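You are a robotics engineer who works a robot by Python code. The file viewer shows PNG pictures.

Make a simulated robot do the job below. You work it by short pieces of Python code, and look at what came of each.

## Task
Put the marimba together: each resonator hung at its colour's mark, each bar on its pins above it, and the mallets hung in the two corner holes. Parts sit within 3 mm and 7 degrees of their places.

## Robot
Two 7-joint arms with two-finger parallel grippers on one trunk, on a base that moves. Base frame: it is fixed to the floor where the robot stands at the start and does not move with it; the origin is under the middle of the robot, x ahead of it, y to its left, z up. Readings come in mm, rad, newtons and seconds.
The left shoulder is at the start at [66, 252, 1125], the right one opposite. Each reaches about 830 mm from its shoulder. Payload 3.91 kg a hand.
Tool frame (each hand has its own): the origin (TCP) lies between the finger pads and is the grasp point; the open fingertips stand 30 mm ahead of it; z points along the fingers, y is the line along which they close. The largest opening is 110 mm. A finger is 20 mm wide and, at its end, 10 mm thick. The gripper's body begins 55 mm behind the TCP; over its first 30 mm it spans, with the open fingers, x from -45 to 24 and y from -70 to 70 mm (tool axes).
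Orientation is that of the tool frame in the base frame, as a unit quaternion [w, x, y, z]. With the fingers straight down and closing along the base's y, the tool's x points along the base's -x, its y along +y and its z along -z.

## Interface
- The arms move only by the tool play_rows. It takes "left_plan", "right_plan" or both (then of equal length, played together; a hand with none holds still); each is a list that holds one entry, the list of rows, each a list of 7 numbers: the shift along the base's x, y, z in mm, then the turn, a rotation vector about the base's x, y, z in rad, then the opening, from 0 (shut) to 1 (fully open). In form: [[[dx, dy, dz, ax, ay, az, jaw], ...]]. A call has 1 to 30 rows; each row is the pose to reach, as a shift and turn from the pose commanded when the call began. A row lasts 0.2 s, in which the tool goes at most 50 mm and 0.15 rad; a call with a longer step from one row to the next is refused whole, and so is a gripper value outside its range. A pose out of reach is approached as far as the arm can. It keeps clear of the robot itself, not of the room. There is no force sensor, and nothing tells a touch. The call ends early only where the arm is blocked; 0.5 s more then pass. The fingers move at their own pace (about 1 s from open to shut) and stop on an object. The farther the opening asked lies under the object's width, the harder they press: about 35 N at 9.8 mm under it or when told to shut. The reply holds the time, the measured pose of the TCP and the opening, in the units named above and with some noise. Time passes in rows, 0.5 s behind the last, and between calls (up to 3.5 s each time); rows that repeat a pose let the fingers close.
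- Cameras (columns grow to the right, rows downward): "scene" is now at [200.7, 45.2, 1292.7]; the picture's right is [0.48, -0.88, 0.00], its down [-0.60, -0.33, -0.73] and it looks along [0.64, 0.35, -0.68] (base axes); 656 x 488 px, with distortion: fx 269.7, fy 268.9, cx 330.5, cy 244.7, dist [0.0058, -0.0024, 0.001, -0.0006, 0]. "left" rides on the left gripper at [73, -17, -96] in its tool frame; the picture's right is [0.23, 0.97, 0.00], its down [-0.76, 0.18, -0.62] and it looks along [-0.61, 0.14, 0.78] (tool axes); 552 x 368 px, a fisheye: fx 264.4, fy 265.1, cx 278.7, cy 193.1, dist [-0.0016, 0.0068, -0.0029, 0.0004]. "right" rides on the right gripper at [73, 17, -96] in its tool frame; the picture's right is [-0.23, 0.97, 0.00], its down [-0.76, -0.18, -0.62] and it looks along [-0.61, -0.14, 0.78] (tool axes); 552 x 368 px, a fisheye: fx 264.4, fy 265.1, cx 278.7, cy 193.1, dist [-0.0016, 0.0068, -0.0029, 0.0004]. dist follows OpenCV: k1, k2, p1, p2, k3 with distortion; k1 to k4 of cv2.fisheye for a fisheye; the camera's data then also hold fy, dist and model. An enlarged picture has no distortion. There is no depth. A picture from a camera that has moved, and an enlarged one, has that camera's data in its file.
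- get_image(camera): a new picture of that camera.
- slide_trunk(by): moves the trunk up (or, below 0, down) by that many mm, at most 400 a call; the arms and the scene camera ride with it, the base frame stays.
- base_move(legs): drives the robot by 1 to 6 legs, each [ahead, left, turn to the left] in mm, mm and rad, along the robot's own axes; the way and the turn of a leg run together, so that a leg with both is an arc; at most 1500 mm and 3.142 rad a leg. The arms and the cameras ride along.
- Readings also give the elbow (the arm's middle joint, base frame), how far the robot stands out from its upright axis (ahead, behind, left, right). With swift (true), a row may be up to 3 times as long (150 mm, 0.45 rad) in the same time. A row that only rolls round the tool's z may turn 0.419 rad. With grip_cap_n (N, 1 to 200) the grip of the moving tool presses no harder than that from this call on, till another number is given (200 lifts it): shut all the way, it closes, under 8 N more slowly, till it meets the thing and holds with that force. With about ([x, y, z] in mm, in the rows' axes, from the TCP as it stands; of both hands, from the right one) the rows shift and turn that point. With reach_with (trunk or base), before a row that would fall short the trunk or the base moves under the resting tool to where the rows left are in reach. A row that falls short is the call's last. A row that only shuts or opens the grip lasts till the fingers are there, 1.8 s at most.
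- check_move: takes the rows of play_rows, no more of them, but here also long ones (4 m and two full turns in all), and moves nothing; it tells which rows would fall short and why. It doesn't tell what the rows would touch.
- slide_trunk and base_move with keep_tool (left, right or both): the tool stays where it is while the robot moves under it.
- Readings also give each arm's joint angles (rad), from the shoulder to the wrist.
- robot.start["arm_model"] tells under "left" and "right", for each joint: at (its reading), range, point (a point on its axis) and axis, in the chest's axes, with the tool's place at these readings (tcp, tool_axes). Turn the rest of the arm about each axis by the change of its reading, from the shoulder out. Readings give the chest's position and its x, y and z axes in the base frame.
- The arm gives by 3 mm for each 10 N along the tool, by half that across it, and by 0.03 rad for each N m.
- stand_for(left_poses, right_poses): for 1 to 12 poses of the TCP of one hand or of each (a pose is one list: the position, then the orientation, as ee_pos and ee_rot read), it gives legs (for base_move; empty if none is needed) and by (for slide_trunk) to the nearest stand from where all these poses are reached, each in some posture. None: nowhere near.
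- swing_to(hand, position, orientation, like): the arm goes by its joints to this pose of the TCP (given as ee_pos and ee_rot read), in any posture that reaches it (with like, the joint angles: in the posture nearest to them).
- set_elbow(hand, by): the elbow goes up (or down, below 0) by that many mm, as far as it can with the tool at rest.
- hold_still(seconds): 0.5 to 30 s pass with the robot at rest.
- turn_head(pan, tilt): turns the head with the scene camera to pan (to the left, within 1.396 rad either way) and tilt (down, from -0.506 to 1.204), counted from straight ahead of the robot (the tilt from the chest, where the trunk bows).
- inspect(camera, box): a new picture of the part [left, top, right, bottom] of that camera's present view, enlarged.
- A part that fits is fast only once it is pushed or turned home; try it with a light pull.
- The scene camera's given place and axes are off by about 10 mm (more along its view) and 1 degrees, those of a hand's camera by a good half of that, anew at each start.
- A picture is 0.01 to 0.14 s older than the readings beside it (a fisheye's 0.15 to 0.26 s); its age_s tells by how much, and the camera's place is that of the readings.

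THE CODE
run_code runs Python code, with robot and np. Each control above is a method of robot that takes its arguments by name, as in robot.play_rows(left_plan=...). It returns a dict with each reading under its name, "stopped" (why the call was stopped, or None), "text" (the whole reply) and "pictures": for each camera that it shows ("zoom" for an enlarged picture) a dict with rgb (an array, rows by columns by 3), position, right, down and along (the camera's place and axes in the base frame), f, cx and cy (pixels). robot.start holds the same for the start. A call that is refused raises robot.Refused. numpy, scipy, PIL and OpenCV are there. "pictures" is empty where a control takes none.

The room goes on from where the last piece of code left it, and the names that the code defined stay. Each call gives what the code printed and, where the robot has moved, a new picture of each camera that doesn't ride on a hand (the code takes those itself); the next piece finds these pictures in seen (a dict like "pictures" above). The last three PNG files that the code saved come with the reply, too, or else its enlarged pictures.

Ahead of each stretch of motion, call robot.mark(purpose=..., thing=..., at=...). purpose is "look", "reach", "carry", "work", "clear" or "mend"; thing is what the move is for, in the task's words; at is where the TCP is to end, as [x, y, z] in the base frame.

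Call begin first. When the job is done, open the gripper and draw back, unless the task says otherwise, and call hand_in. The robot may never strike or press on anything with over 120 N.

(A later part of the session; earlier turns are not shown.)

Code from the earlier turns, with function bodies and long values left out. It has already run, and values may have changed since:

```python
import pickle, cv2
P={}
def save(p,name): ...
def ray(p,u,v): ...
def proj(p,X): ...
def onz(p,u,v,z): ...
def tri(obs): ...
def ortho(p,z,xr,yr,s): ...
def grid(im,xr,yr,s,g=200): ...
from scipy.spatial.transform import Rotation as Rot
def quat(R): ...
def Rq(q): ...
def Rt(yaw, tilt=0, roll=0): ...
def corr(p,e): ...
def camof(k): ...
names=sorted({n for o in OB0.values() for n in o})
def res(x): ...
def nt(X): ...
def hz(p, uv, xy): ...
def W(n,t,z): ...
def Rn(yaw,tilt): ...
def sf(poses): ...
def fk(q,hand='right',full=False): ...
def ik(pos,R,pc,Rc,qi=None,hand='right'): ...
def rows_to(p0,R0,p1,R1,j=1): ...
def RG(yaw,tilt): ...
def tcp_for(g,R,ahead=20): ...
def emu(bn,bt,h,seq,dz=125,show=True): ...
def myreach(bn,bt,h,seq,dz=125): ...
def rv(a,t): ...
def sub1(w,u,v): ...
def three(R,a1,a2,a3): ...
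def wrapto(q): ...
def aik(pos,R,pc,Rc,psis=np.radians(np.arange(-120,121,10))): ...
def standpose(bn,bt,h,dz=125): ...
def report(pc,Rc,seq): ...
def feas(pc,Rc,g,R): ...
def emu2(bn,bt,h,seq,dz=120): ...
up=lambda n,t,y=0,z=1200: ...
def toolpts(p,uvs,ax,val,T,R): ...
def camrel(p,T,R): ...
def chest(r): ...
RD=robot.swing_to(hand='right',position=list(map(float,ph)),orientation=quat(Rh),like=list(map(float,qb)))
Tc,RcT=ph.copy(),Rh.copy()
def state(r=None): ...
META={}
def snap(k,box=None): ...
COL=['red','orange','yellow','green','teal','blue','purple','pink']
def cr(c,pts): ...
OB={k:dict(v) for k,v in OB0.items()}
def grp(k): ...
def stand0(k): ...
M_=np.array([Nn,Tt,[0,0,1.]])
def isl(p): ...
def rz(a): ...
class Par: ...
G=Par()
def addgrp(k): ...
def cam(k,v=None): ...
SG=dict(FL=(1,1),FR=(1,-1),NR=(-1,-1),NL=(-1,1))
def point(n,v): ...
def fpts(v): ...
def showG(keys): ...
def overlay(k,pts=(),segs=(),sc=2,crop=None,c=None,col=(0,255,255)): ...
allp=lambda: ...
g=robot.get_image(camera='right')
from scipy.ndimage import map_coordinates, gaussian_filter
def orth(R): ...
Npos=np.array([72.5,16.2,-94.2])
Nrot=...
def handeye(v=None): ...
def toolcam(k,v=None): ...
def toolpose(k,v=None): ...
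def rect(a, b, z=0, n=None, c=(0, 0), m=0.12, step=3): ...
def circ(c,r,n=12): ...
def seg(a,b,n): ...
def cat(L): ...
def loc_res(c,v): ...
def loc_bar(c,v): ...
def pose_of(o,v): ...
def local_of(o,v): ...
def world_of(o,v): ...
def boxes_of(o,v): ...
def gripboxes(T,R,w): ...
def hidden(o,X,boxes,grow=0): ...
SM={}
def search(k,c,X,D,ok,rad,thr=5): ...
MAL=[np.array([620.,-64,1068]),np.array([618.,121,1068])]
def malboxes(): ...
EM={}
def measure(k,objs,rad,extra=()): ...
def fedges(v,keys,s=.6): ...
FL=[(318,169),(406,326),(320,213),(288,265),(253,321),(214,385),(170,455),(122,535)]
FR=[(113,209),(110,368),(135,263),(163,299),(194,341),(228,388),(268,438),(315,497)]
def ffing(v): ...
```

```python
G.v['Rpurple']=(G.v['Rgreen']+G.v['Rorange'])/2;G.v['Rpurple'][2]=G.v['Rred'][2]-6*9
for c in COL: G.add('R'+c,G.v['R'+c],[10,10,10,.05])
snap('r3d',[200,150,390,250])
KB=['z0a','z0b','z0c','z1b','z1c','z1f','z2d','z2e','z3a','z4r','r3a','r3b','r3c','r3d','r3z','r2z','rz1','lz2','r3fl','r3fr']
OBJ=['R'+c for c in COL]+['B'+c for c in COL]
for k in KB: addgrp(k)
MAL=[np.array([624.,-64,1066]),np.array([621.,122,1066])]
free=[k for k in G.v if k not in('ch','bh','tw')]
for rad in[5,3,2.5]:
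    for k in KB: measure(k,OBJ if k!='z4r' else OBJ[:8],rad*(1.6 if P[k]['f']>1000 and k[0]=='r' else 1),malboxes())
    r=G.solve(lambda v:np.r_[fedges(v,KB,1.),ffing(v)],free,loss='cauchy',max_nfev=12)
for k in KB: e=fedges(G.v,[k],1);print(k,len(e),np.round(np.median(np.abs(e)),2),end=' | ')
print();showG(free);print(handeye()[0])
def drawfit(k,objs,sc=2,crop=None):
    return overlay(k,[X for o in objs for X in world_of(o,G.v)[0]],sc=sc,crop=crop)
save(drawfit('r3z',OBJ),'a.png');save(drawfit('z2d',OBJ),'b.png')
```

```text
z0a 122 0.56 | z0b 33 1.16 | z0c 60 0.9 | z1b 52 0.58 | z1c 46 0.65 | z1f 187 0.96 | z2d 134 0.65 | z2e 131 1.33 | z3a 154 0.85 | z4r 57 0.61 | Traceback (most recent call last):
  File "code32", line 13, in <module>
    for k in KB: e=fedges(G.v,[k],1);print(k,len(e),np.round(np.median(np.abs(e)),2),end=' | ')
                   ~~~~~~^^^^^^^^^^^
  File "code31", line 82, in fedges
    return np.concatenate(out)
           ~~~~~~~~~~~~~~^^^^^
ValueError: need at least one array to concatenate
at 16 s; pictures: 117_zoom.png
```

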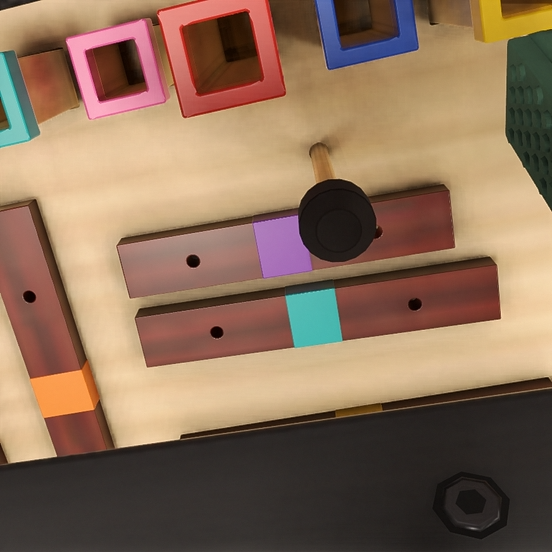

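```python
showG(['Escene','Eright','odo','Rred','Bred','zb','fin','col','cin','bw','hr','band','Lred'])
print(toolpose('r3a'),META['r3a']['w'])
def drawfit(k,objs,sc=2,crop=None):
    return overlay(k,[X for o in objs for X in world_of(o,G.v)[0]],sc=sc,crop=crop)
save(drawfit('r3z',OBJ),'a.png');save(drawfit('z2d',OBJ),'b.png')
```

```text
Escene [20.065, -3.7613, -3.1202, 0.0079, -0.0021, 0.0002] +- [1.6999, 2.2154, 1.8554, 0.0024, 0.0033, 0.0027]
Eright [3.1096, 0.7251, 7.4935, 0.0015, 0.0036, -0.0077] +- [0.4854, 0.5898, 1.885, 0.0036, 0.0031, 0.0031]
odo [0.1761, 0.3674, -0.0004] +- [1.9054, 2.0942, 0.0027]
Rred [683.3296, -38.6626, 1057.0949, 0.0294] +- [2.2239, 1.9393, 2.2111, 0.0176]
Bred [530.2806, 195.4541, 0.0348, 115.9245] +- [2.3291, 2.3059, 0.0049, 2.0084]
zb [955.0379] +- [2.2904]
fin [9.5137, 54.7666, 29.9448] +- [0.2234, 0.7559, 0.409]
col [31.6296] +- [0.3661]
cin [39.7961] +- [0.2923]
bw [-18.2307] +- [0.26]
hr [-19.091] +- [0.1749]
band [-66.6968] +- [1.8026]
Lred [625.249] +- [11.1252]
(array([ 660.3,  -39.5, 1169.3]), array([[ 0.9,  0. ,  0.3],
       [ 0. , -1. , -0. ],
       [ 0.3,  0. , -0.9]])) 109.9
at 16 s; pictures: a.png, b.png
```

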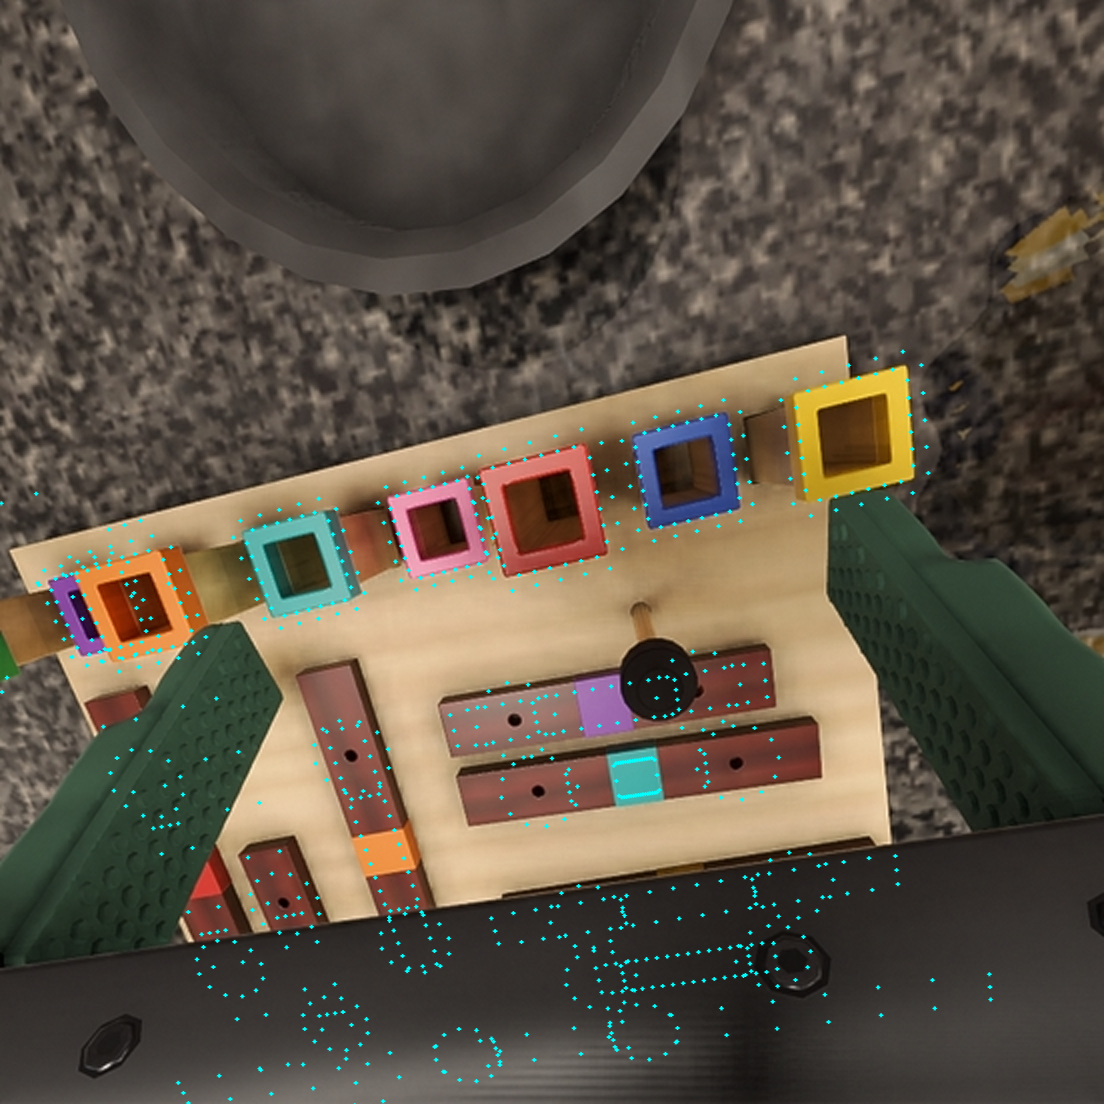

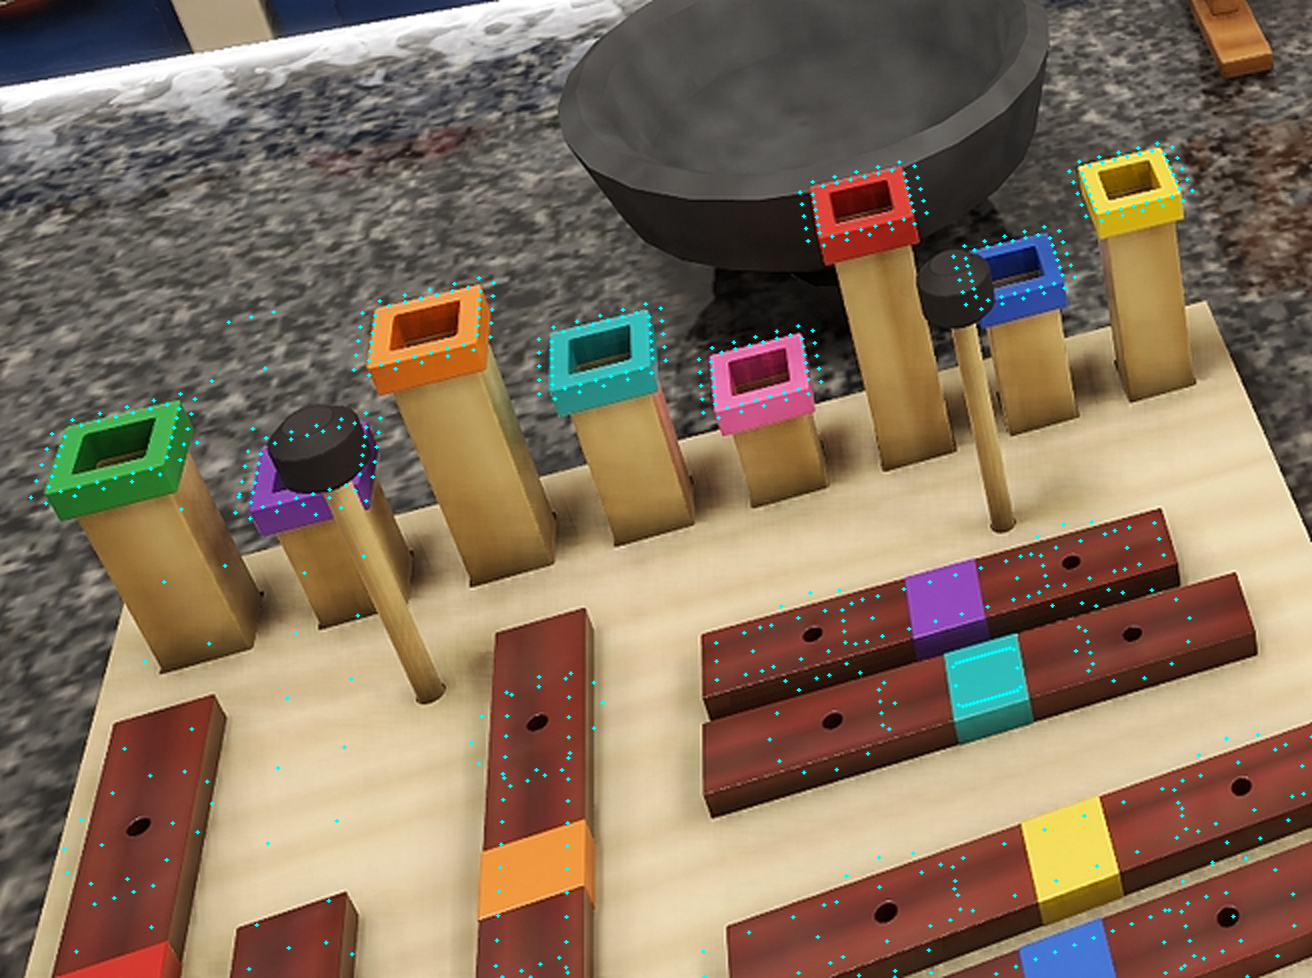

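```python
def solve(s,fun,free,iters=5,c=1.5):
    free=[k for k in free if k in s.v];ix=np.cumsum([0]+[len(s.v[k]) for k in free])
    def setx(x):
        for i,k in enumerate(free): s.v[k]=x[ix[i]:ix[i+1]].copy()
    x=np.concatenate([s.v[k] for k in free]);mu=x.copy();iw=np.full(len(x),1e-3)
    for i,k in enumerate(free):
        if k in s.pri: mu[ix[i]:ix[i+1]]=s.pri[k][0];iw[ix[i]:ix[i+1]]=1/s.pri[k][1]
    for it in range(iters):
        setx(x);r=fun(s.v)
        if it%2==0:
            J=np.zeros((len(r),len(x)))
            for j in range(len(x)):
                y=x.copy();y[j]+=1e-5;setx(y);J[:,j]=(fun(s.v)-r)/1e-5
        dx=np.zeros(len(x))
        for _ in range(8):
            w=1/(1+((r+J@dx)/c)**2) if _ or it else 1/(1+(r/(4*c))**2)
            Hs=J.T@(J*w[:,None])+np.diag(iw**2);dx=-np.linalg.solve(Hs,J.T@(w*r)+iw**2*(x-mu))
        x=x+dx
    setx(x);sd=np.sqrt(np.diag(np.linalg.inv(Hs)));s.sd={k:sd[ix[i]:ix[i+1]] for i,k in enumerate(free)};return fun(s.v)
Par.solve=solve
for k,x in dict(cin=19.5,ch=12,bw=27,bh=14,hr=3,band=24,tw=26).items(): G.v[k]=np.array([x],float)
for c in COL: G.v['L'+c]=np.array([G.v['B'+c][3]/0.552])
G.v['Rpurple']=(G.v['Rgreen']+G.v['Rorange'])/2;G.v['Rpurple'][2]=G.v['Rred'][2]-6*9
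for rad in[6,3.5,2.5]:
    for k in KB: measure(k,OBJ if k!='z4r' else OBJ[:8],rad*(1.6 if P[k]['f']>1000 and k[0]=='r' else 1),malboxes())
    r=G.solve(lambda v:np.r_[fedges(v,KB,1.),ffing(v),fpts(v)*.5],free,iters=2)
for k in KB: e=fedges(G.v,[k],1);print(k,len(e),np.round(np.median(np.abs(e)),2),end=' | ')
print();showG(free);print(handeye()[0])
save(drawfit('r3z',OBJ),'a.png');save(drawfit('z2d',OBJ),'b.png')
```

```text
z0a 574 0.15 | z0b 293 0.16 | z0c 527 0.11 | z1b 204 0.23 | z1c 161 0.3 | z1f 831 0.17 | z2d 597 0.16 | z2e 608 0.1 | z3a 681 0.12 | z4r 221 0.21 | r3a 161 0.36 | r3b 172 0.15 | r3c 96 0.31 | r3d 253 0.29 | r3z 417 0.2 | r2z 770 0.12 | rz1 471 0.19 | lz2 304 0.25 | r3fl 81 0.19 | r3fr 36 0.27 | 
Escene [19.3711, -6.004, -3.1845, 0.0061, -0.0012, 0.0012] +- [0.8307, 1.0102, 1.0752, 0.0011, 0.0016, 0.0013]
Eleft [0.9349, 2.0283, 6.3514, -0.0127, -0.0029, -0.0111] +- [1.6393, 1.486, 1.5212, 0.0024, 0.0025, 0.0024]
Eright [3.0348, 0.071, 6.5003, -0.0038, 0.0043, -0.0077] +- [0.2315, 0.3322, 0.8356, 0.0013, 0.0014, 0.0012]
odo [-1.2676, 1.2075, -0.0012] +- [1.0536, 1.1604, 0.0015]
Rred [683.8296, -38.1614, 1057.8116, 0.0214] +- [0.7984, 0.773, 1.0737, 0.0035]
Bred [530.2039, 196.5793, 0.0317, 115.8423] +- [0.8427, 0.9881, 0.0018, 0.2906]
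Rorange [680.1695, 102.9932, 1048.7512, 0.0255] +- [0.8555, 0.8969, 1.0837, 0.0036]
Borange [528.6294, 86.8219, 0.0214, 110.934] +- [0.7513, 0.834, 0.0017, 0.2549]
Ryellow [686.3271, -132.0483, 1039.651, 0.0277] +- [0.7996, 0.743, 1.0892, 0.0032]
Byellow [476.5655, -62.0595, 1.5947, 106.1147] +- [0.6702, 0.6956, 0.0019, 0.267]
Rgreen [677.7279, 197.0499, 1030.7503, 0.0276] +- [0.9291, 1.0202, 1.1035, 0.005]
Bgreen [396.0122, 24.5031, 1.5971, 101.1696] +- [0.6958, 0.7745, 0.0018, 0.251]
Rteal [681.366, 56.0189, 1021.7315, 0.0255] +- [0.8354, 0.8494, 1.1053, 0.0035]
Bteal [549.1366, -47.7068, 1.558, 96.1383] +- [0.7087, 0.7148, 0.0019, 0.2291]
Rblue [685.0143, -85.1155, 1012.7515, 0.0235] +- [0.8016, 0.7547, 1.1142, 0.0037]
Bblue [436.2253, -55.123, 1.5931, 91.1778] +- [0.6659, 0.702, 0.0019, 0.2424]
Rpurple [678.9459, 150.0566, 1003.7145, 0.0252] +- [0.9138, 0.9958, 1.1608, 0.0131]
Bpurple [587.6946, -39.2214, 1.563, 86.2126] +- [0.7361, 0.7315, 0.0018, 0.2105]
Rpink [682.4617, 8.998, 994.6979, 0.0265] +- [0.8227, 0.8107, 1.1302, 0.004]
Bpink [467.3721, 147.8292, 0.0442, 81.2065] +- [0.7762, 0.9146, 0.0019, 0.2171]
zb [955.6411] +- [1.1691]
col [32.0062] +- [0.0673]
('g', (np.float64(200.7), np.float64(45.2), np.float64(1292.7))) [-0.02, -0.5122, 0.1862, -0.0005, 0.0002, -0.0001] +- [0.6764, 0.6044, 0.6655, 0.001, 0.0011, 0.001]
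('g', (np.float64(289.7), np.float64(364.2), np.float64(1255.8))) [0.0584, 0.1268, 0.1764, -0.001, -0.0002, -0.0009] +- [0.9737, 0.9727, 0.9869, 0.0019, 0.0019, 0.0019]
('g', (np.float64(250.8), np.float64(-332.1), np.float64(1276.6))) [0.2548, 0.4365, 0.2768, -0.0006, -0.0015, 0.0014] +- [0.8016, 0.8076, 0.7981, 0.0014, 0.0014, 0.0014]
('g', (np.float64(220.8), np.float64(-10.2), np.float64(1313.0))) [0.3746, 0.7536, -0.4899, 0.0004, -0.0002, -0.0008] +- [0.5826, 0.5697, 0.5791, 0.001, 0.0011, 0.001]
('g', (np.float64(685.3), np.float64(139.3), np.float64(1282.2))) [0.3608, -0.1499, -0.0937, 0.0003, 0.0037, -0.006] +- [0.7417, 0.7716, 0.6551, 0.0015, 0.0013, 0.0013]
('g', (np.float64(118.6), np.float64(-10.3), np.float64(1454.6))) [0.1872, -0.3349, -0.6753, -0.0007, 0.0002, -0.001] +- [0.6328, 0.6149, 0.6046, 0.0011, 0.0011, 0.001]
('g', (np.float64(156.7), np.float64(-186.7), np.float64(1454.8))) [-0.0165, -0.1993, 1.0308, 0.0018, 0.0005, 0.0009] +- [0.8207, 0.7137, 0.741, 0.0012, 0.0013, 0.0012]
('g', (np.float64(426.7), np.float64(33.4), np.float64(1397.3))) [-0.2734, -0.6291, -0.3893, -0.0017, -0.0011, 0.004] +- [0.7374, 0.7387, 0.6673, 0.0015, 0.0015, 0.0013]
cin [20.0386] +- [0.0474]
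bw [27.9414] +- [0.0642]
hr [2.9936] +- [0.0188]
band [23.6874] +- [0.0777]
Lred [209.5665] +- [0.4994]
Lorange [200.5233] +- [0.4369]
Lyellow [191.9487] +- [0.445]
Lgreen [183.2149] +- [0.4306]
Lteal [173.7935] +- [0.3879]
Lblue [164.944] +- [0.4007]
Lpurple [155.8247] +- [0.341]
Lpink [146.6423] +- [0.3674]
fin [9.5912, 55.1233, 29.9863] +- [0.1088, 0.3147, 0.3928]
bump [7.0715, 7.2507, 26.0456, 22.5022, 8.3071] +- [0.3419, 0.5658, 0.7073, 1.0034, 0.0369]
('g', (np.float64(259.3), np.float64(-229.7), np.float64(1447.8))) [-0.13, 0.1704, -0.074, -0.0007, -0.0006, 0.001] +- [0.872, 0.811, 0.8478, 0.0013, 0.0014, 0.0012]
[ 67.8  18.2 -89.2]
at 16 s; pictures: a.png, b.png
```

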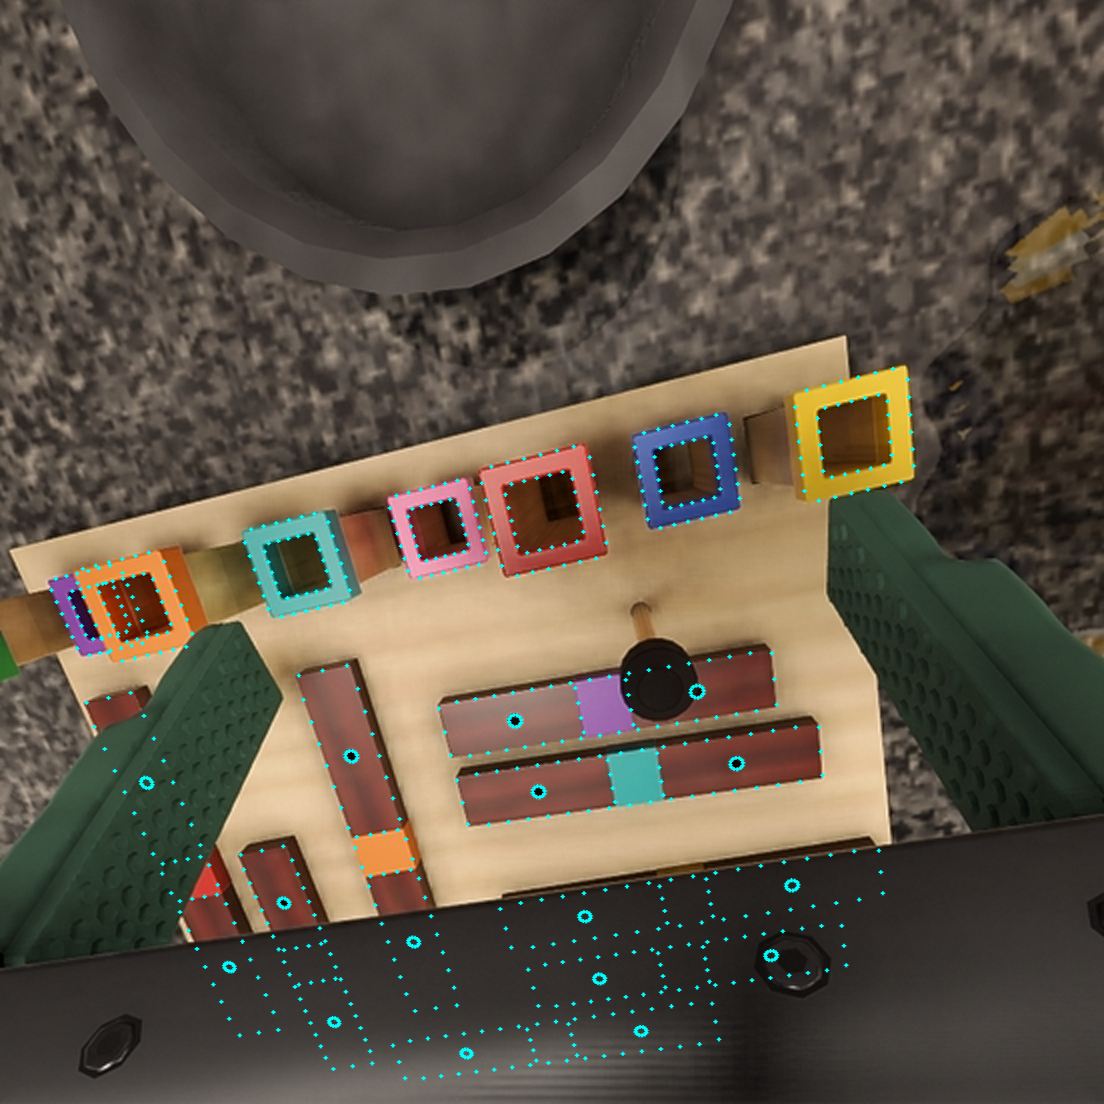

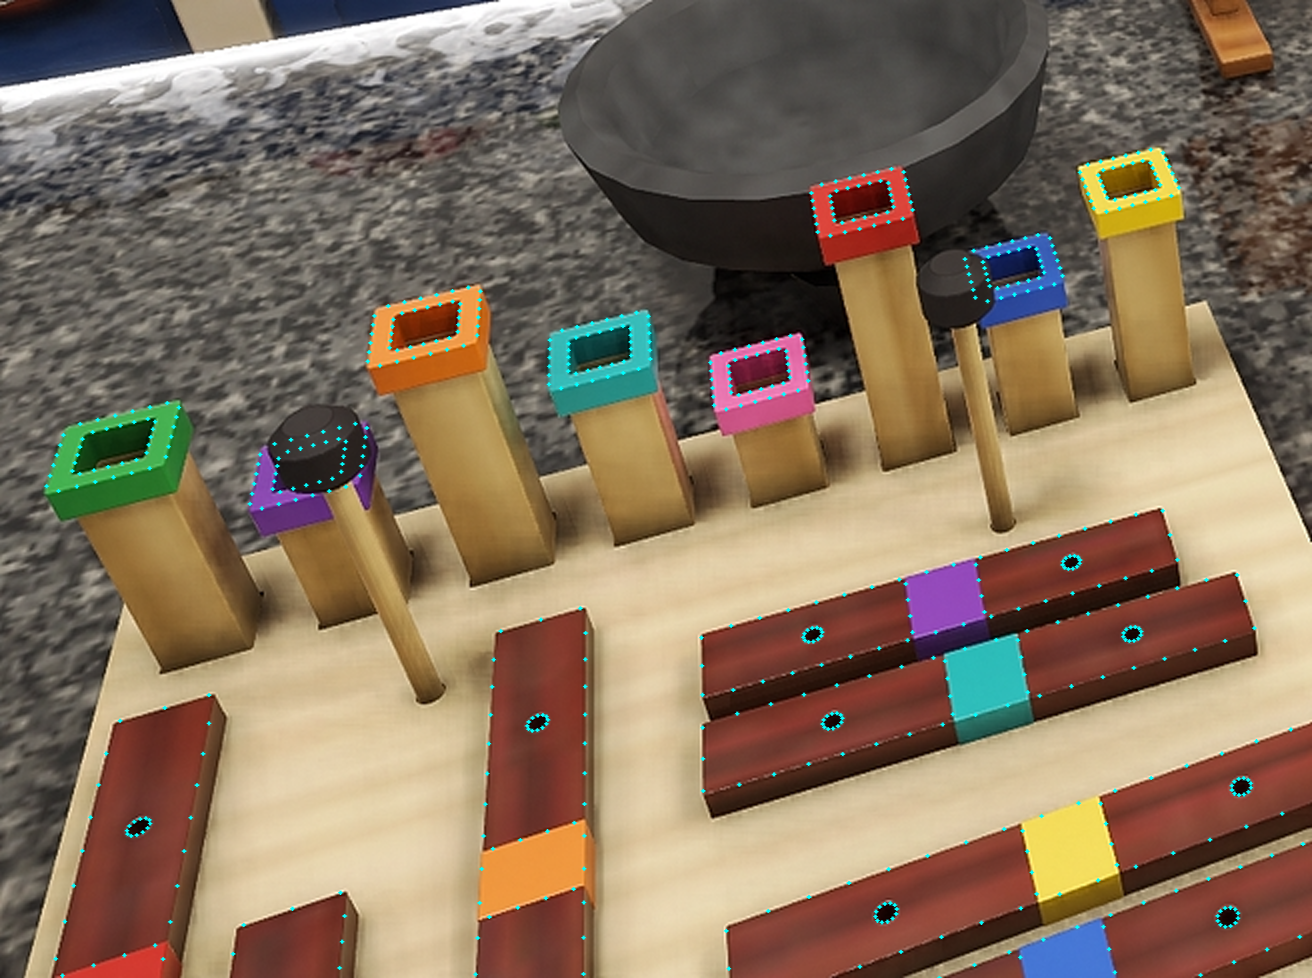

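```python
G.pri[('g',grp('r3a'))]=(np.zeros(6),np.array([1,1,1,.002,.01,.01]))
G.v['ch']=np.array([12.]);G.v['bh']=np.array([14.]);G.v['tw']=np.array([26.5])
def loc_res(c,v):
    t=v['tw'][0]/2;ch=v['ch'][0];L=[rect(v['col'][0],v['col'][0],0,(6,6)),rect(v['cin'][0],v['cin'][0],0,(5,5)),rect(v['col'][0],v['col'][0],-ch,(4,4))]
    for a in(1,-1):
        for b in(1,-1): L.append(seg([a*t,b*t,-14],[a*t,b*t,-(112-9*COL.index(c))],6))
    return cat(L)
def loc_bar(c,v):
    d=v['B'+c][3]/2;w=v['bw'][0];b=v['band'][0]/2
    return cat([rect(v['L'+c][0],w,0,(16,3),m=.06),circ([d,0,0],v['hr'][0]),circ([-d,0,0],v['hr'][0]),seg([b,-w/2,0],[b,w/2,0],4),seg([-b,-w/2,0],[-b,w/2,0],4),rect(v['L'+c][0],w,-v['bh'][0],(8,2),m=.1)])
free2=free+['ch','bh','tw']
for rad in[4,2.5]:
    for k in KB: measure(k,OBJ if k!='z4r' else OBJ[:8],rad*(1.6 if P[k]['f']>1000 and k[0]=='r' else 1),malboxes())
    r=G.solve(lambda v:np.r_[fedges(v,KB,1.),ffing(v)],free2,iters=2)
showG(['Escene','Eright','odo','Rred','Rpink','zb','col','cin','bw','ch','bh','tw','Lred',('g',grp('r3a')),('g',grp('r2z'))]);print(handeye()[0])
X,e=tri([(cam('z1b'),397,413),(cam('z2d'),501,262),(cam('z3a'),585,403),(cam('r3d'),319,149)]);print('base R',X,e)
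X,e=tri([(cam('z1c'),411,415),(cam('z2d'),215,346),(cam('z3a'),363,158),(cam('z0b'),474,98)]);print('base L',X,e)
X,e=tri([(cam('z1b'),327,128),(cam('r3d'),341,229),(cam('r3a'),420,472)]);print('top R',X,e)
X,e=tri([(cam('z1c'),262,155),(cam('z3a'),421,62)]);print('top L',X,e)
print(np.linalg.norm(onz(cam('r3d'),299,220,1053)-onz(cam('r3d'),377,220,1053)))
save(drawfit('z1b',OBJ),'a.png');save(drawfit('r3a',OBJ),'b.png')
```

```text
Escene [19.7227, -5.8354, -3.3575, 0.0062, -0.0022, 0.0001] +- [0.8174, 0.9901, 1.0575, 0.001, 0.0016, 0.0013]
Eright [3.1086, 0.0546, 6.4927, -0.0042, 0.0036, -0.0063] +- [0.283, 0.3281, 0.8335, 0.0012, 0.0017, 0.0012]
odo [-1.2484, 0.4089, 0.0002] +- [1.0239, 1.1194, 0.0015]
Rred [683.4076, -37.9301, 1057.9549, 0.0213] +- [0.7916, 0.7924, 1.07, 0.0035]
Rpink [681.7983, 9.0915, 995.0112, 0.0322] +- [0.8128, 0.8271, 1.1251, 0.0034]
zb [956.0288] +- [1.1604]
col [31.9878] +- [0.0664]
cin [20.0218] +- [0.0469]
bw [27.9187] +- [0.0627]
ch [11.7612] +- [0.0568]
bh [11.6016] +- [0.0742]
tw [25.6276] +- [0.0595]
Lred [209.3622] +- [0.4689]
('g', (np.float64(685.3), np.float64(139.3), np.float64(1282.2))) [-0.0257, -0.1229, -0.0139, -0.0013, 0.0059, -0.0098] +- [0.7454, 0.7645, 0.6507, 0.0013, 0.0016, 0.0017]
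('g', (np.float64(426.7), np.float64(33.4), np.float64(1397.3))) [-0.212, -0.503, -0.3755, -0.0001, 0.001, 0.0012] +- [0.7288, 0.7358, 0.6612, 0.0014, 0.0015, 0.0015]
[ 67.8  18.3 -89.2]
base R [626.9 -63.1 942.4] [0.4, 0.4, 0.3, 0.3]
base L [623.1 125.9 941.6] [0.4, 0.2, 0.7, 0.4]
top R [ 626.3  -63.2 1065.2] [0.5, 0.6, 0.1]
top L [ 612.7  120.  1069.9] [0.5, 0.5]
24.738794006848362
at 16 s; pictures: a.png, b.png
```

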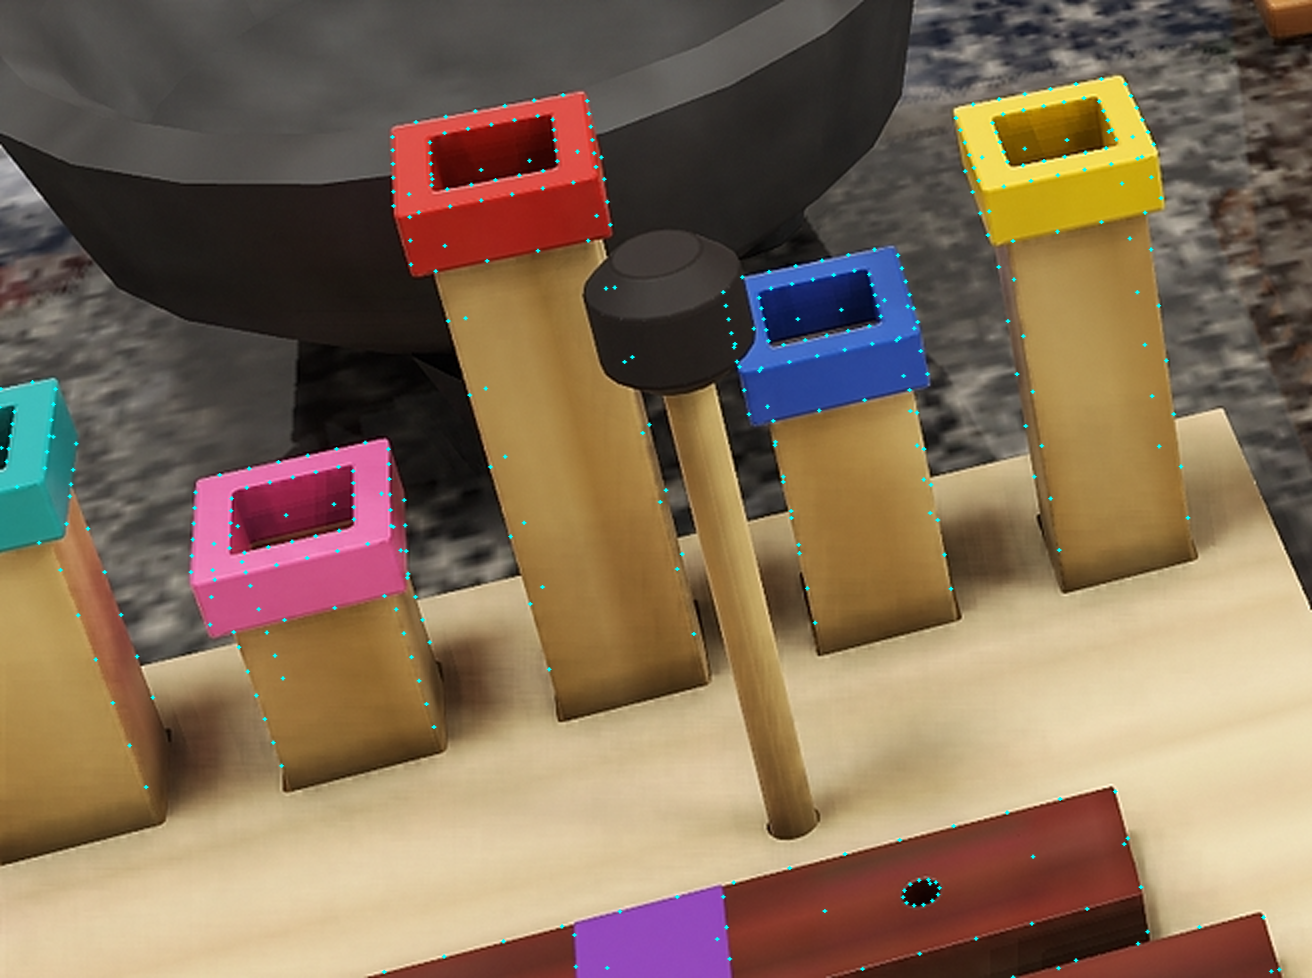

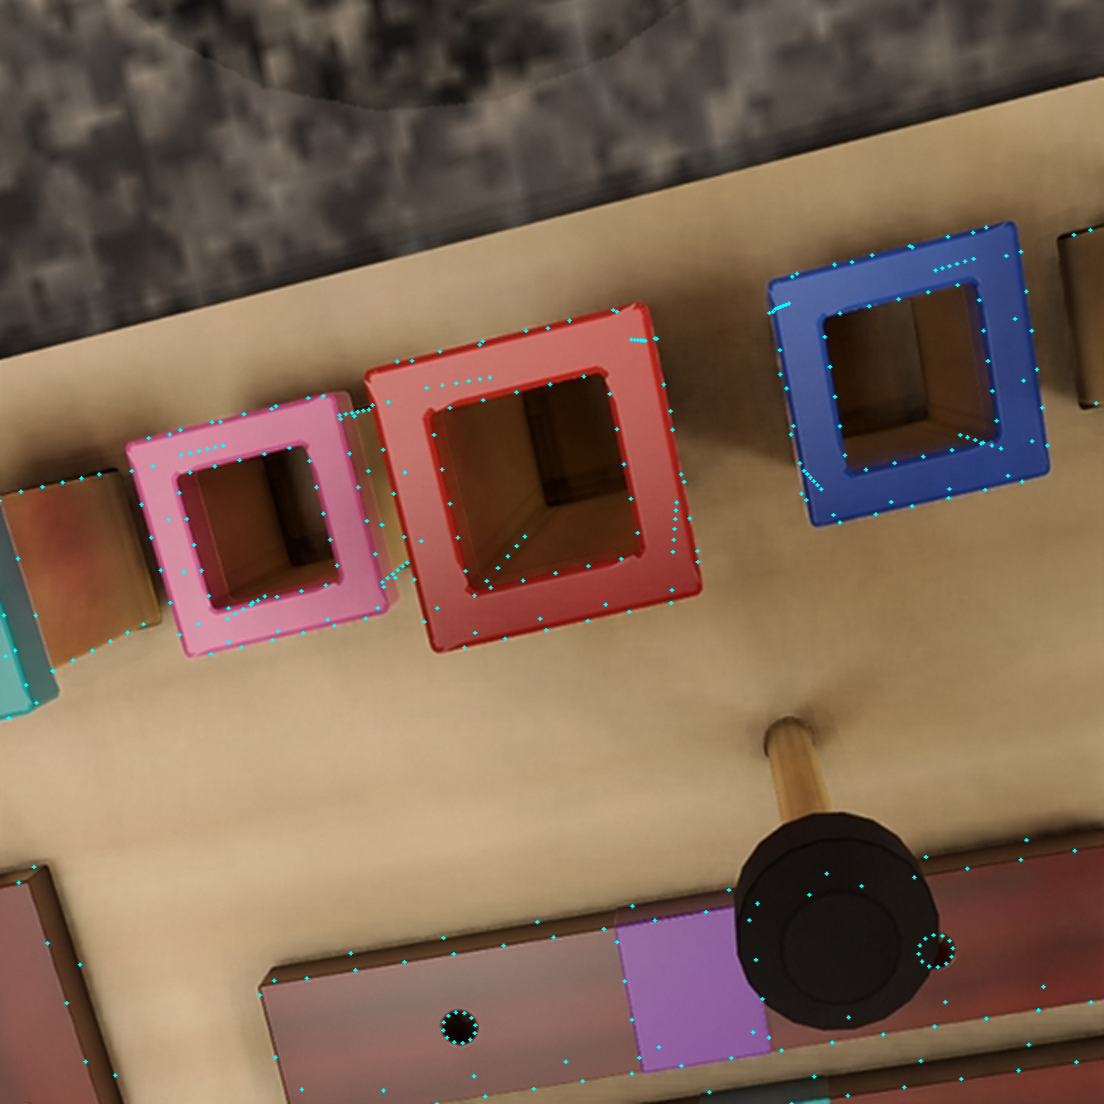

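```python
G.add('F',[1000,-440,1060,0.0]);G.add('pitch',47);G.add('pinh',40);G.add('plate',[75,220,-220]);G.add('mh',[55,-205]);G.add('hole',28);G.add('rail',[22,8,14]);G.add('mhr',5);G.add('pinr',2)
HD=np.array([0.552*(210-9*i) for i in range(8)])
def fpt(n,v):
    t=lambda c:(3.5-COL.index(c))*v['pitch'][0]
    a=n.split('_')
    if a[0]=='pin': X=[(1 if a[2]=='F' else -1)*HD[COL.index(a[1])]/2,t(a[1]),v['pinh'][0]]
    elif a[0]=='pl': X=[SG[a[1]][0]*v['plate'][0],v['plate'][1 if a[1][1]=='L' else 2],0]
    elif a[0]=='mh': X=[(1 if a[1]=='F' else -1)*v['mh'][0],v['mh'][1],0]
    else: X=[SG[a[2]][0]*v['hole'][0]/2,t(a[1])+SG[a[2]][1]*v['hole'][0]/2,0]
    return v['F'][:3]+rz(v['F'][3])@X
def pins(s,i0,L): return {f'pin_{COL[i0+i]}_{s}':u for i,u in enumerate(L)}
OF={'z1d':{'pl_NL':(122,373),'pl_FL':(44,253),**pins('N',0,[(268,224),(393,207),(514,193),(628,179)]),**pins('F',0,[(190,145),(308,135),(421,125),(530,117),(637,107)])},
'z1e':{'pl_NR':(611,237),'mh_N':(549,228),'mh_F':(408,163),**pins('N',3,[(35,178),(145,164),(250,152),(353,139),(451,127)]),**pins('F',4,[(43,108),(149,100),(250,91),(349,83)])},
'z2a':{'pl_NL':(127,373),'pl_FL':(54,242),**pins('N',0,[(246,245),(349,227),(449,210),(546,194),(638,178)]),**pins('F',0,[(179,154),(276,143),(372,133),(465,122),(555,112),(644,102)]),'h_red_FL':(179,276),'h_red_FR':(240,269),'h_orange_FL':(278,262),'h_orange_FR':(336,254),'h_yellow_FL':(372,249),'h_yellow_FR':(430,239),'h_green_FL':(465,234),'h_green_FR':(521,226)},
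'z2b':{'pl_NR':(572,248),'mh_N':(520,239),'mh_F':(406,165),**pins('N',3,[(82,218),(174,202),(264,187),(351,172),(435,158)]),**pins('F',4,[(93,136),(181,126),(268,116),(354,106)])},
'z0d':{'pl_FL':(73,129),**pins('N',0,[(200,130),(267,133),(334,137),(403,140),(473,144)]),**pins('F',0,[(166,89),(227,92),(289,96),(352,101),(416,105),(484,110),(552,115),(624,120)])}}
def ffr(v): return np.concatenate([(proj(cam(k,v),[fpt(n,v) for n in o])-np.array(list(o.values()))).ravel() for k,o in OF.items()])
fk_=['F','pitch','pinh','plate','mh','hole']
e=G.solve(ffr,fk_,iters=8);print(np.round(np.sqrt(np.mean(e**2)),2),np.abs(e).max());showG(fk_)
c=cam('z2a');a=onz(c,211,348,G.v['F'][2]);print('rail end',a-G.v['F'][:3],hz(c,(207,304),a)-G.v['F'][:3],hz(c,(128,394),fpt('pl_NL',G.v))-G.v['F'][:3])
print('fruit',tri([(cam('z1a'),505,190),(cam('z2b'),365,380)]))
print('greybowl',[onz(cam('r3w'),*uv,1000) for uv in [(250,200),(183,115),(315,115),(250,18)]],tri([(cam('z0a'),0,0),(cam('r3w'),250,200)])[1])
save(np.hstack([overlay(k,[fpt(n,G.v) for n in OF[k]],sc=1) for k in['z2a','z2b']]),'a.png')
```

```text
0.75 3.0561411076063223
F [993.0076, -432.6923, 1062.5731, -0.0034] +- [0.8001, 0.3583, 0.3485, 0.0009]
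pitch [45.8517] +- [0.0591]
pinh [41.2147] +- [0.1646]
plate [74.2562, 219.0287, -219.3554] +- [0.4822, 0.3218, 0.539]
mh [54.7367, -202.9867] +- [0.3926, 0.3675]
hole [27.913] +- [0.341]
rail end [-63.2 180.4   0. ] [-63.2 180.6  20.3] [-73.5 219.3  -9.7]
fruit (array([ 712.5, -422. , 1126.1]), [0.8, 0.8])
greybowl [array([ 761.6,    0.5, 1000. ]), array([ 903.7,   77.5, 1000. ]), array([ 851.9, -130.4, 1000. ]), array([ 969.2,  -56.3, 1000. ])] [131.6, 131.6]
at 16 s; pictures: a.png
```

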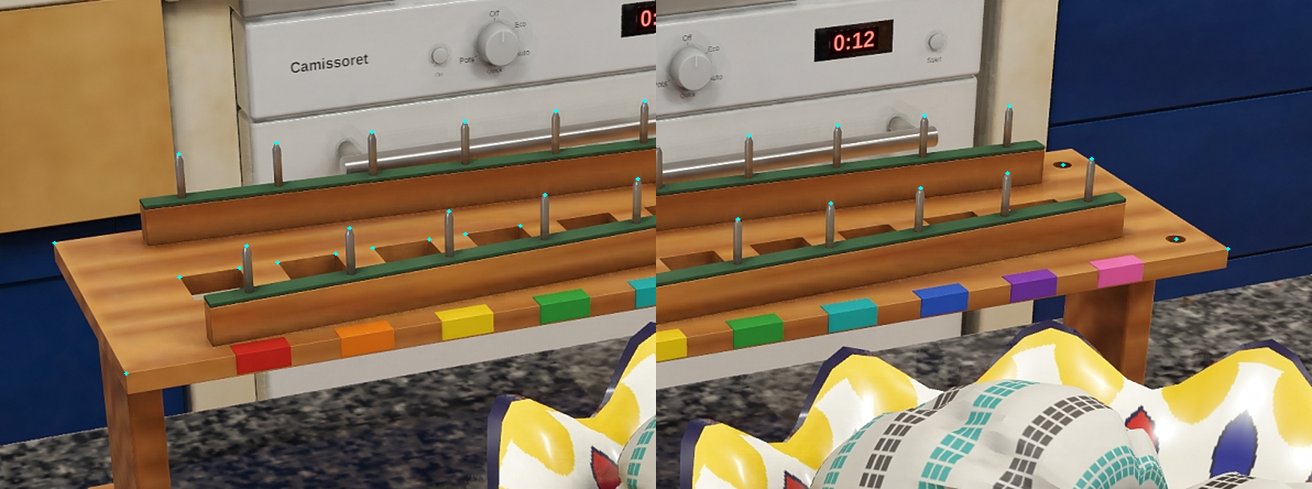

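```python
from scipy.spatial.transform import Slerp
from scipy.ndimage import uniform_filter1d
CT=M_@Tc;CR=M_@RcT;CW=110.   # commanded pose in island axes
def RI(yaw,tilt): return Rt(yaw,tilt,180)
def plan(wps,start=None,smooth=.3,ramp=.35):
    # wps: (pos,R,width,speed mm/s); returns timed poses every 0.2 s
    p,R,w=start or (CT,CR,CW);Ps=[p];Rs=[R];Ws=[w];Ts=[0]
    for p2,R2,w2,sp in wps:
        p2=np.array(p2,float);R2=Rs[-1] if R2 is None else R2;w2=Ws[-1] if w2 is None else w2
        a=Rot.from_matrix(R2@Rs[-1].T).magnitude()
        Ts.append(Ts[-1]+max(np.linalg.norm(p2-Ps[-1])/sp,a/.68,.02));Ps.append(p2);Rs.append(R2);Ws.append(w2)
    dt=.01;T=Ts[-1];n=int(np.ceil((T+smooth)/.2-1e-6));k=(n*.2-smooth)/T;Ts=np.array(Ts)*k+smooth/2
    tt=np.arange(-smooth,n*.2+smooth+dt/2,dt);tc=np.clip(tt,Ts[0],Ts[-1])
    X=np.stack([np.interp(tc,Ts,np.array(Ps)[:,i]) for i in range(3)],1);Q=Slerp(Ts,Rot.from_matrix(Rs))(tc).as_quat()
    for i in range(1,len(Q)):
        if Q[i]@Q[i-1]<0: Q[i]*=-1
    sz=int(smooth/dt)//2*2-1;X=uniform_filter1d(X,sz,axis=0,mode='nearest');Q=uniform_filter1d(Q,sz,axis=0,mode='nearest');Wd=np.interp(tc,Ts,Ws)
    ix=[int(round((i*.2+smooth)/dt)) for i in range(1,n+1)]
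    return [(X[i],Rot.from_quat(Q[i]).as_matrix(),Wd[i]) for i in ix]
def torows(poses): return [[*map(float,M_.T@(p-CT)),*map(float,M_.T@Rot.from_matrix(R@CR.T).as_rotvec()),float(np.clip(w/110,0,1))] for p,R,w in poses]
def state():
    r=RD;T=M_@r['right_ee_pos'];R=M_@Rq(r['right_ee_rot'])
    print('t',r['t'],'stop',r['stopped'],'tcp',T,'err',T-CT,'rot',np.round(np.degrees(Rot.from_matrix(R@CR.T).as_rotvec()),2).tolist(),'w',r['right_width'],'elbow',nt(r['right_elbow']).round(),'q',np.round(r['right_joint angles'],2).tolist(),'chest',r['chest position'],{k:r[k] for k in r if k not in KEYS0})
KEYS0=set(robot.start)|{'text','pictures'}
def play(poses,check=True,**kw):
    global CT,CR,CW,RD,Tc,RcT
    for i in range(0,len(poses),30):
        ps=poses[i:i+30];rows=torows(ps)
        if check:
            t=robot.check_move(right_plan=[rows])['text']
            if 'every row is in reach' not in t: raise Exception(t)
        RD=robot.play_rows(right_plan=[rows],**kw);CT,CR,CW=ps[-1];Tc,RcT=M_.T@CT,M_.T@CR
        state()
        if RD['stopped'] or np.linalg.norm(M_@RD['right_ee_pos']-CT)>8: raise Exception(RD['text'])
def go(wps,**kw): play(plan(wps),**kw)
def grip(w,**kw): play([(CT,CR,w)],check=False,**kw)
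def mark(p,thing,at): robot.mark(purpose=p,thing=thing,at=[round(float(x),1) for x in M_.T@np.array(at)])
def locate(keys,objs,extra=None,rads=(8,4,2.5),more=(),prior=(1.2,1.2,1.2,.002,.002,.002)):
    g=('g',grp(keys[0]));G.add(g,np.zeros(6),prior,np.zeros(6))
    for rad in rads:
        for k in keys: measure(k,objs,rad*max(1,P[k]['f']/900),malboxes() if extra is None else extra)
        e=G.solve(lambda v:fedges(v,keys,1.),[g]+list(more),iters=2)
    T,R=toolpose(keys[0])
    print('  seen',len(e),'med',round(float(np.median(np.abs(e))),2),'tool',T,'vs cmd',T-CT,np.round(np.degrees(Rot.from_matrix(R@CR.T).as_rotvec()),2).tolist(),'g',np.round(G.v[g][:3],1),np.round(np.degrees(G.v[g][3:]),2).tolist())
    return T,R
BY=np.degrees(0.0265)
def res_grasp(c,yaw,tilt,low=1.5):
    R=RI(yaw+BY,tilt);top=G.v['R'+c][:3];fw=rz(np.radians(yaw+BY))[:,0]
    C_=top+[0,0,-12+low+9.6*np.sin(np.radians(tilt))]+fw*4.2*np.tan(np.radians(tilt))
    return C_-30*R[:,2],R
pg,Rg=res_grasp('red',0,20);print(pg)
mark('reach','red resonator',pg)
go([(pg+[0,0,30],Rg,46,120),(pg,Rg,46,60)])
snap('r4',[150,40,420,270]);snap('r4w',[60,20,480,300])
T,R=locate(['r4','r4w'],OBJ)
save(drawfit('r4',OBJ[:8]),'a.png');save(P['r4w'],'b.png')
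```

```text
[ 674.7  -38.2 1078.9]
t 18.1 stop None tcp [ 675.4  -38.7 1078.1] err [ 0.7 -0.5 -0.8] rot [-0.12, 0.21, -0.14] w 46.0 elbow [ 631. -299. 1426.] q [0.13, 2.15, -0.47, 2.01, -1.55, 1.04, 1.94] chest [185.6, -314.6, 1258.4] {"right joints allow a turn about the tool's z of": [1.047, -4.887]}
  seen 532 med 0.21 tool [ 674.9  -38.2 1080.6] vs cmd [ 0.3 -0.   1.6] [-0.14, 0.3, -0.03] g [-1.1  0.4  1.1] [-0.32, 0.05, -0.01]
at 18 s; pictures: scene, a.png, b.png
```

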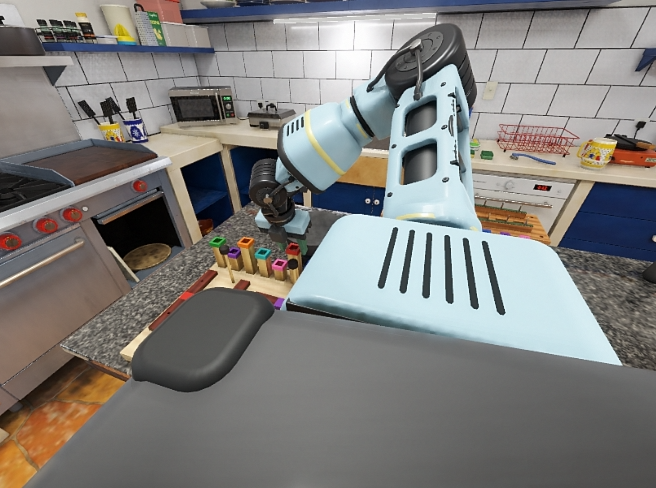

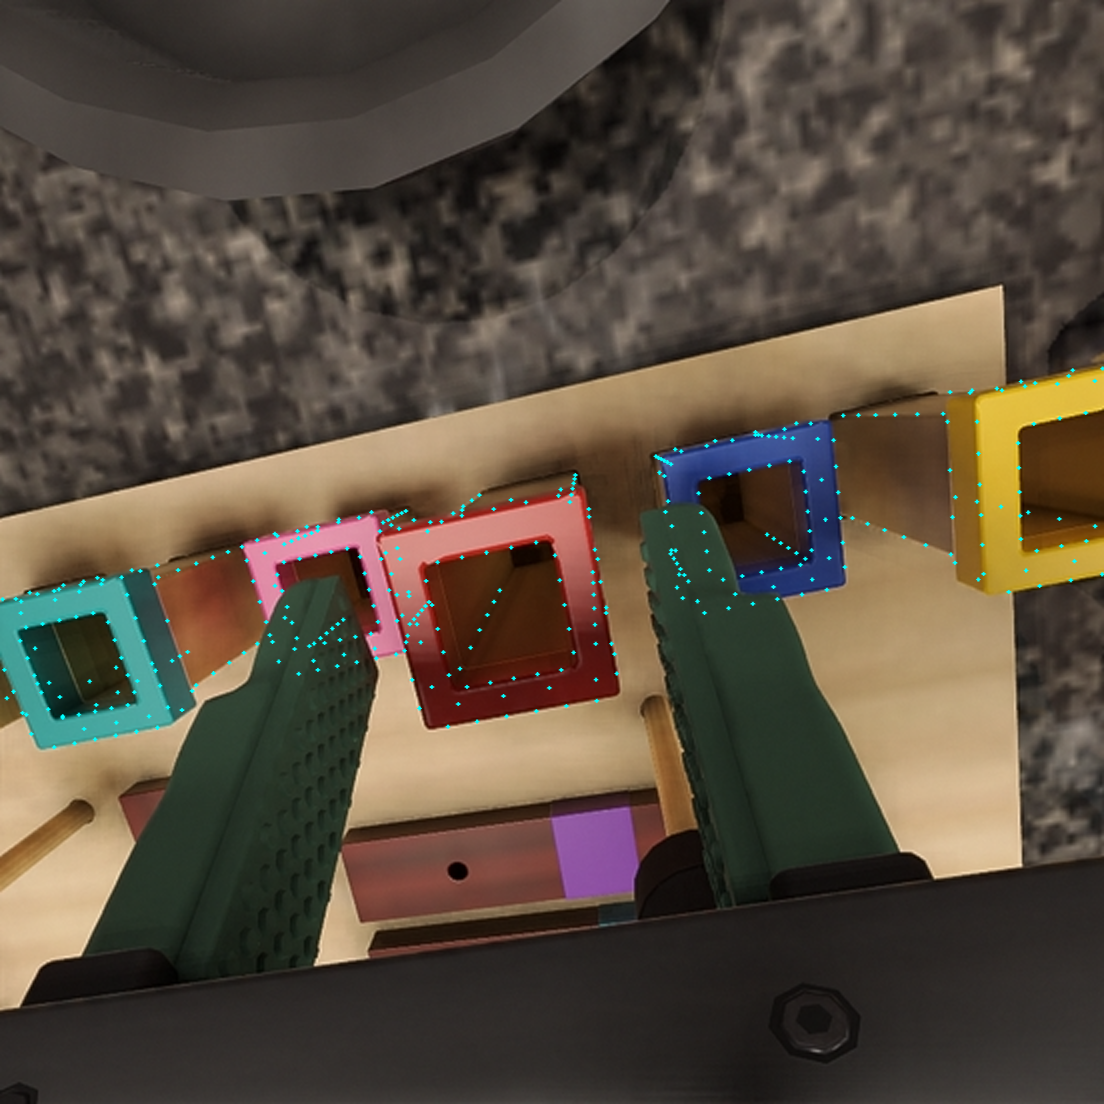

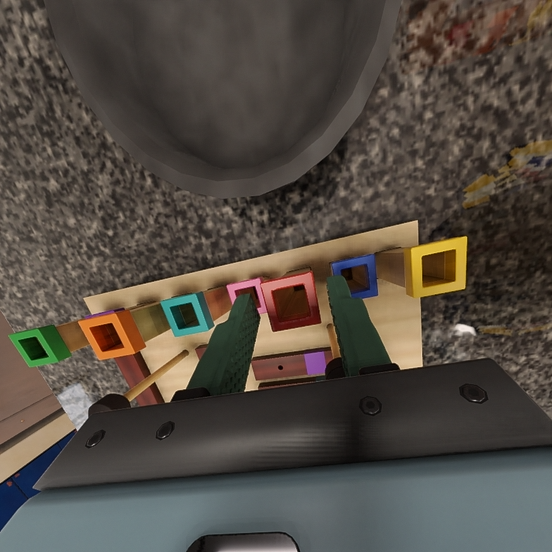

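```python
grip(0)
snap('r5',[150,40,420,270]);snap('r5w',[60,20,480,300]);snap('r5z',[235,95,345,205])
T,R=locate(['r5','r5w'],[o for o in OBJ if o!='Rred'],extra=malboxes()+boxes_of('Rred',G.v))
save(drawfit('r5z',['Rred']),'a.png')
```

```text
t 18.6 stop None tcp [ 675.4  -38.4 1078.1] err [ 0.7 -0.3 -0.8] rot [-0.12, 0.21, -0.14] w 30.7 elbow [ 631. -299. 1426.] q [0.13, 2.15, -0.47, 2.01, -1.55, 1.04, 1.94] chest [185.6, -314.6, 1258.4] {"right joints allow a turn about the tool's z of": [1.047, -4.887]}
  seen 482 med 0.19 tool [ 674.7  -38.2 1078.9] vs cmd [ 0.  -0.1 -0. ] [-0.11, 0.29, -0.04] g [-0.8  0.   2.8] [-0.32, 0.06, 0.01]
at 19 s; pictures: scene, a.png
```

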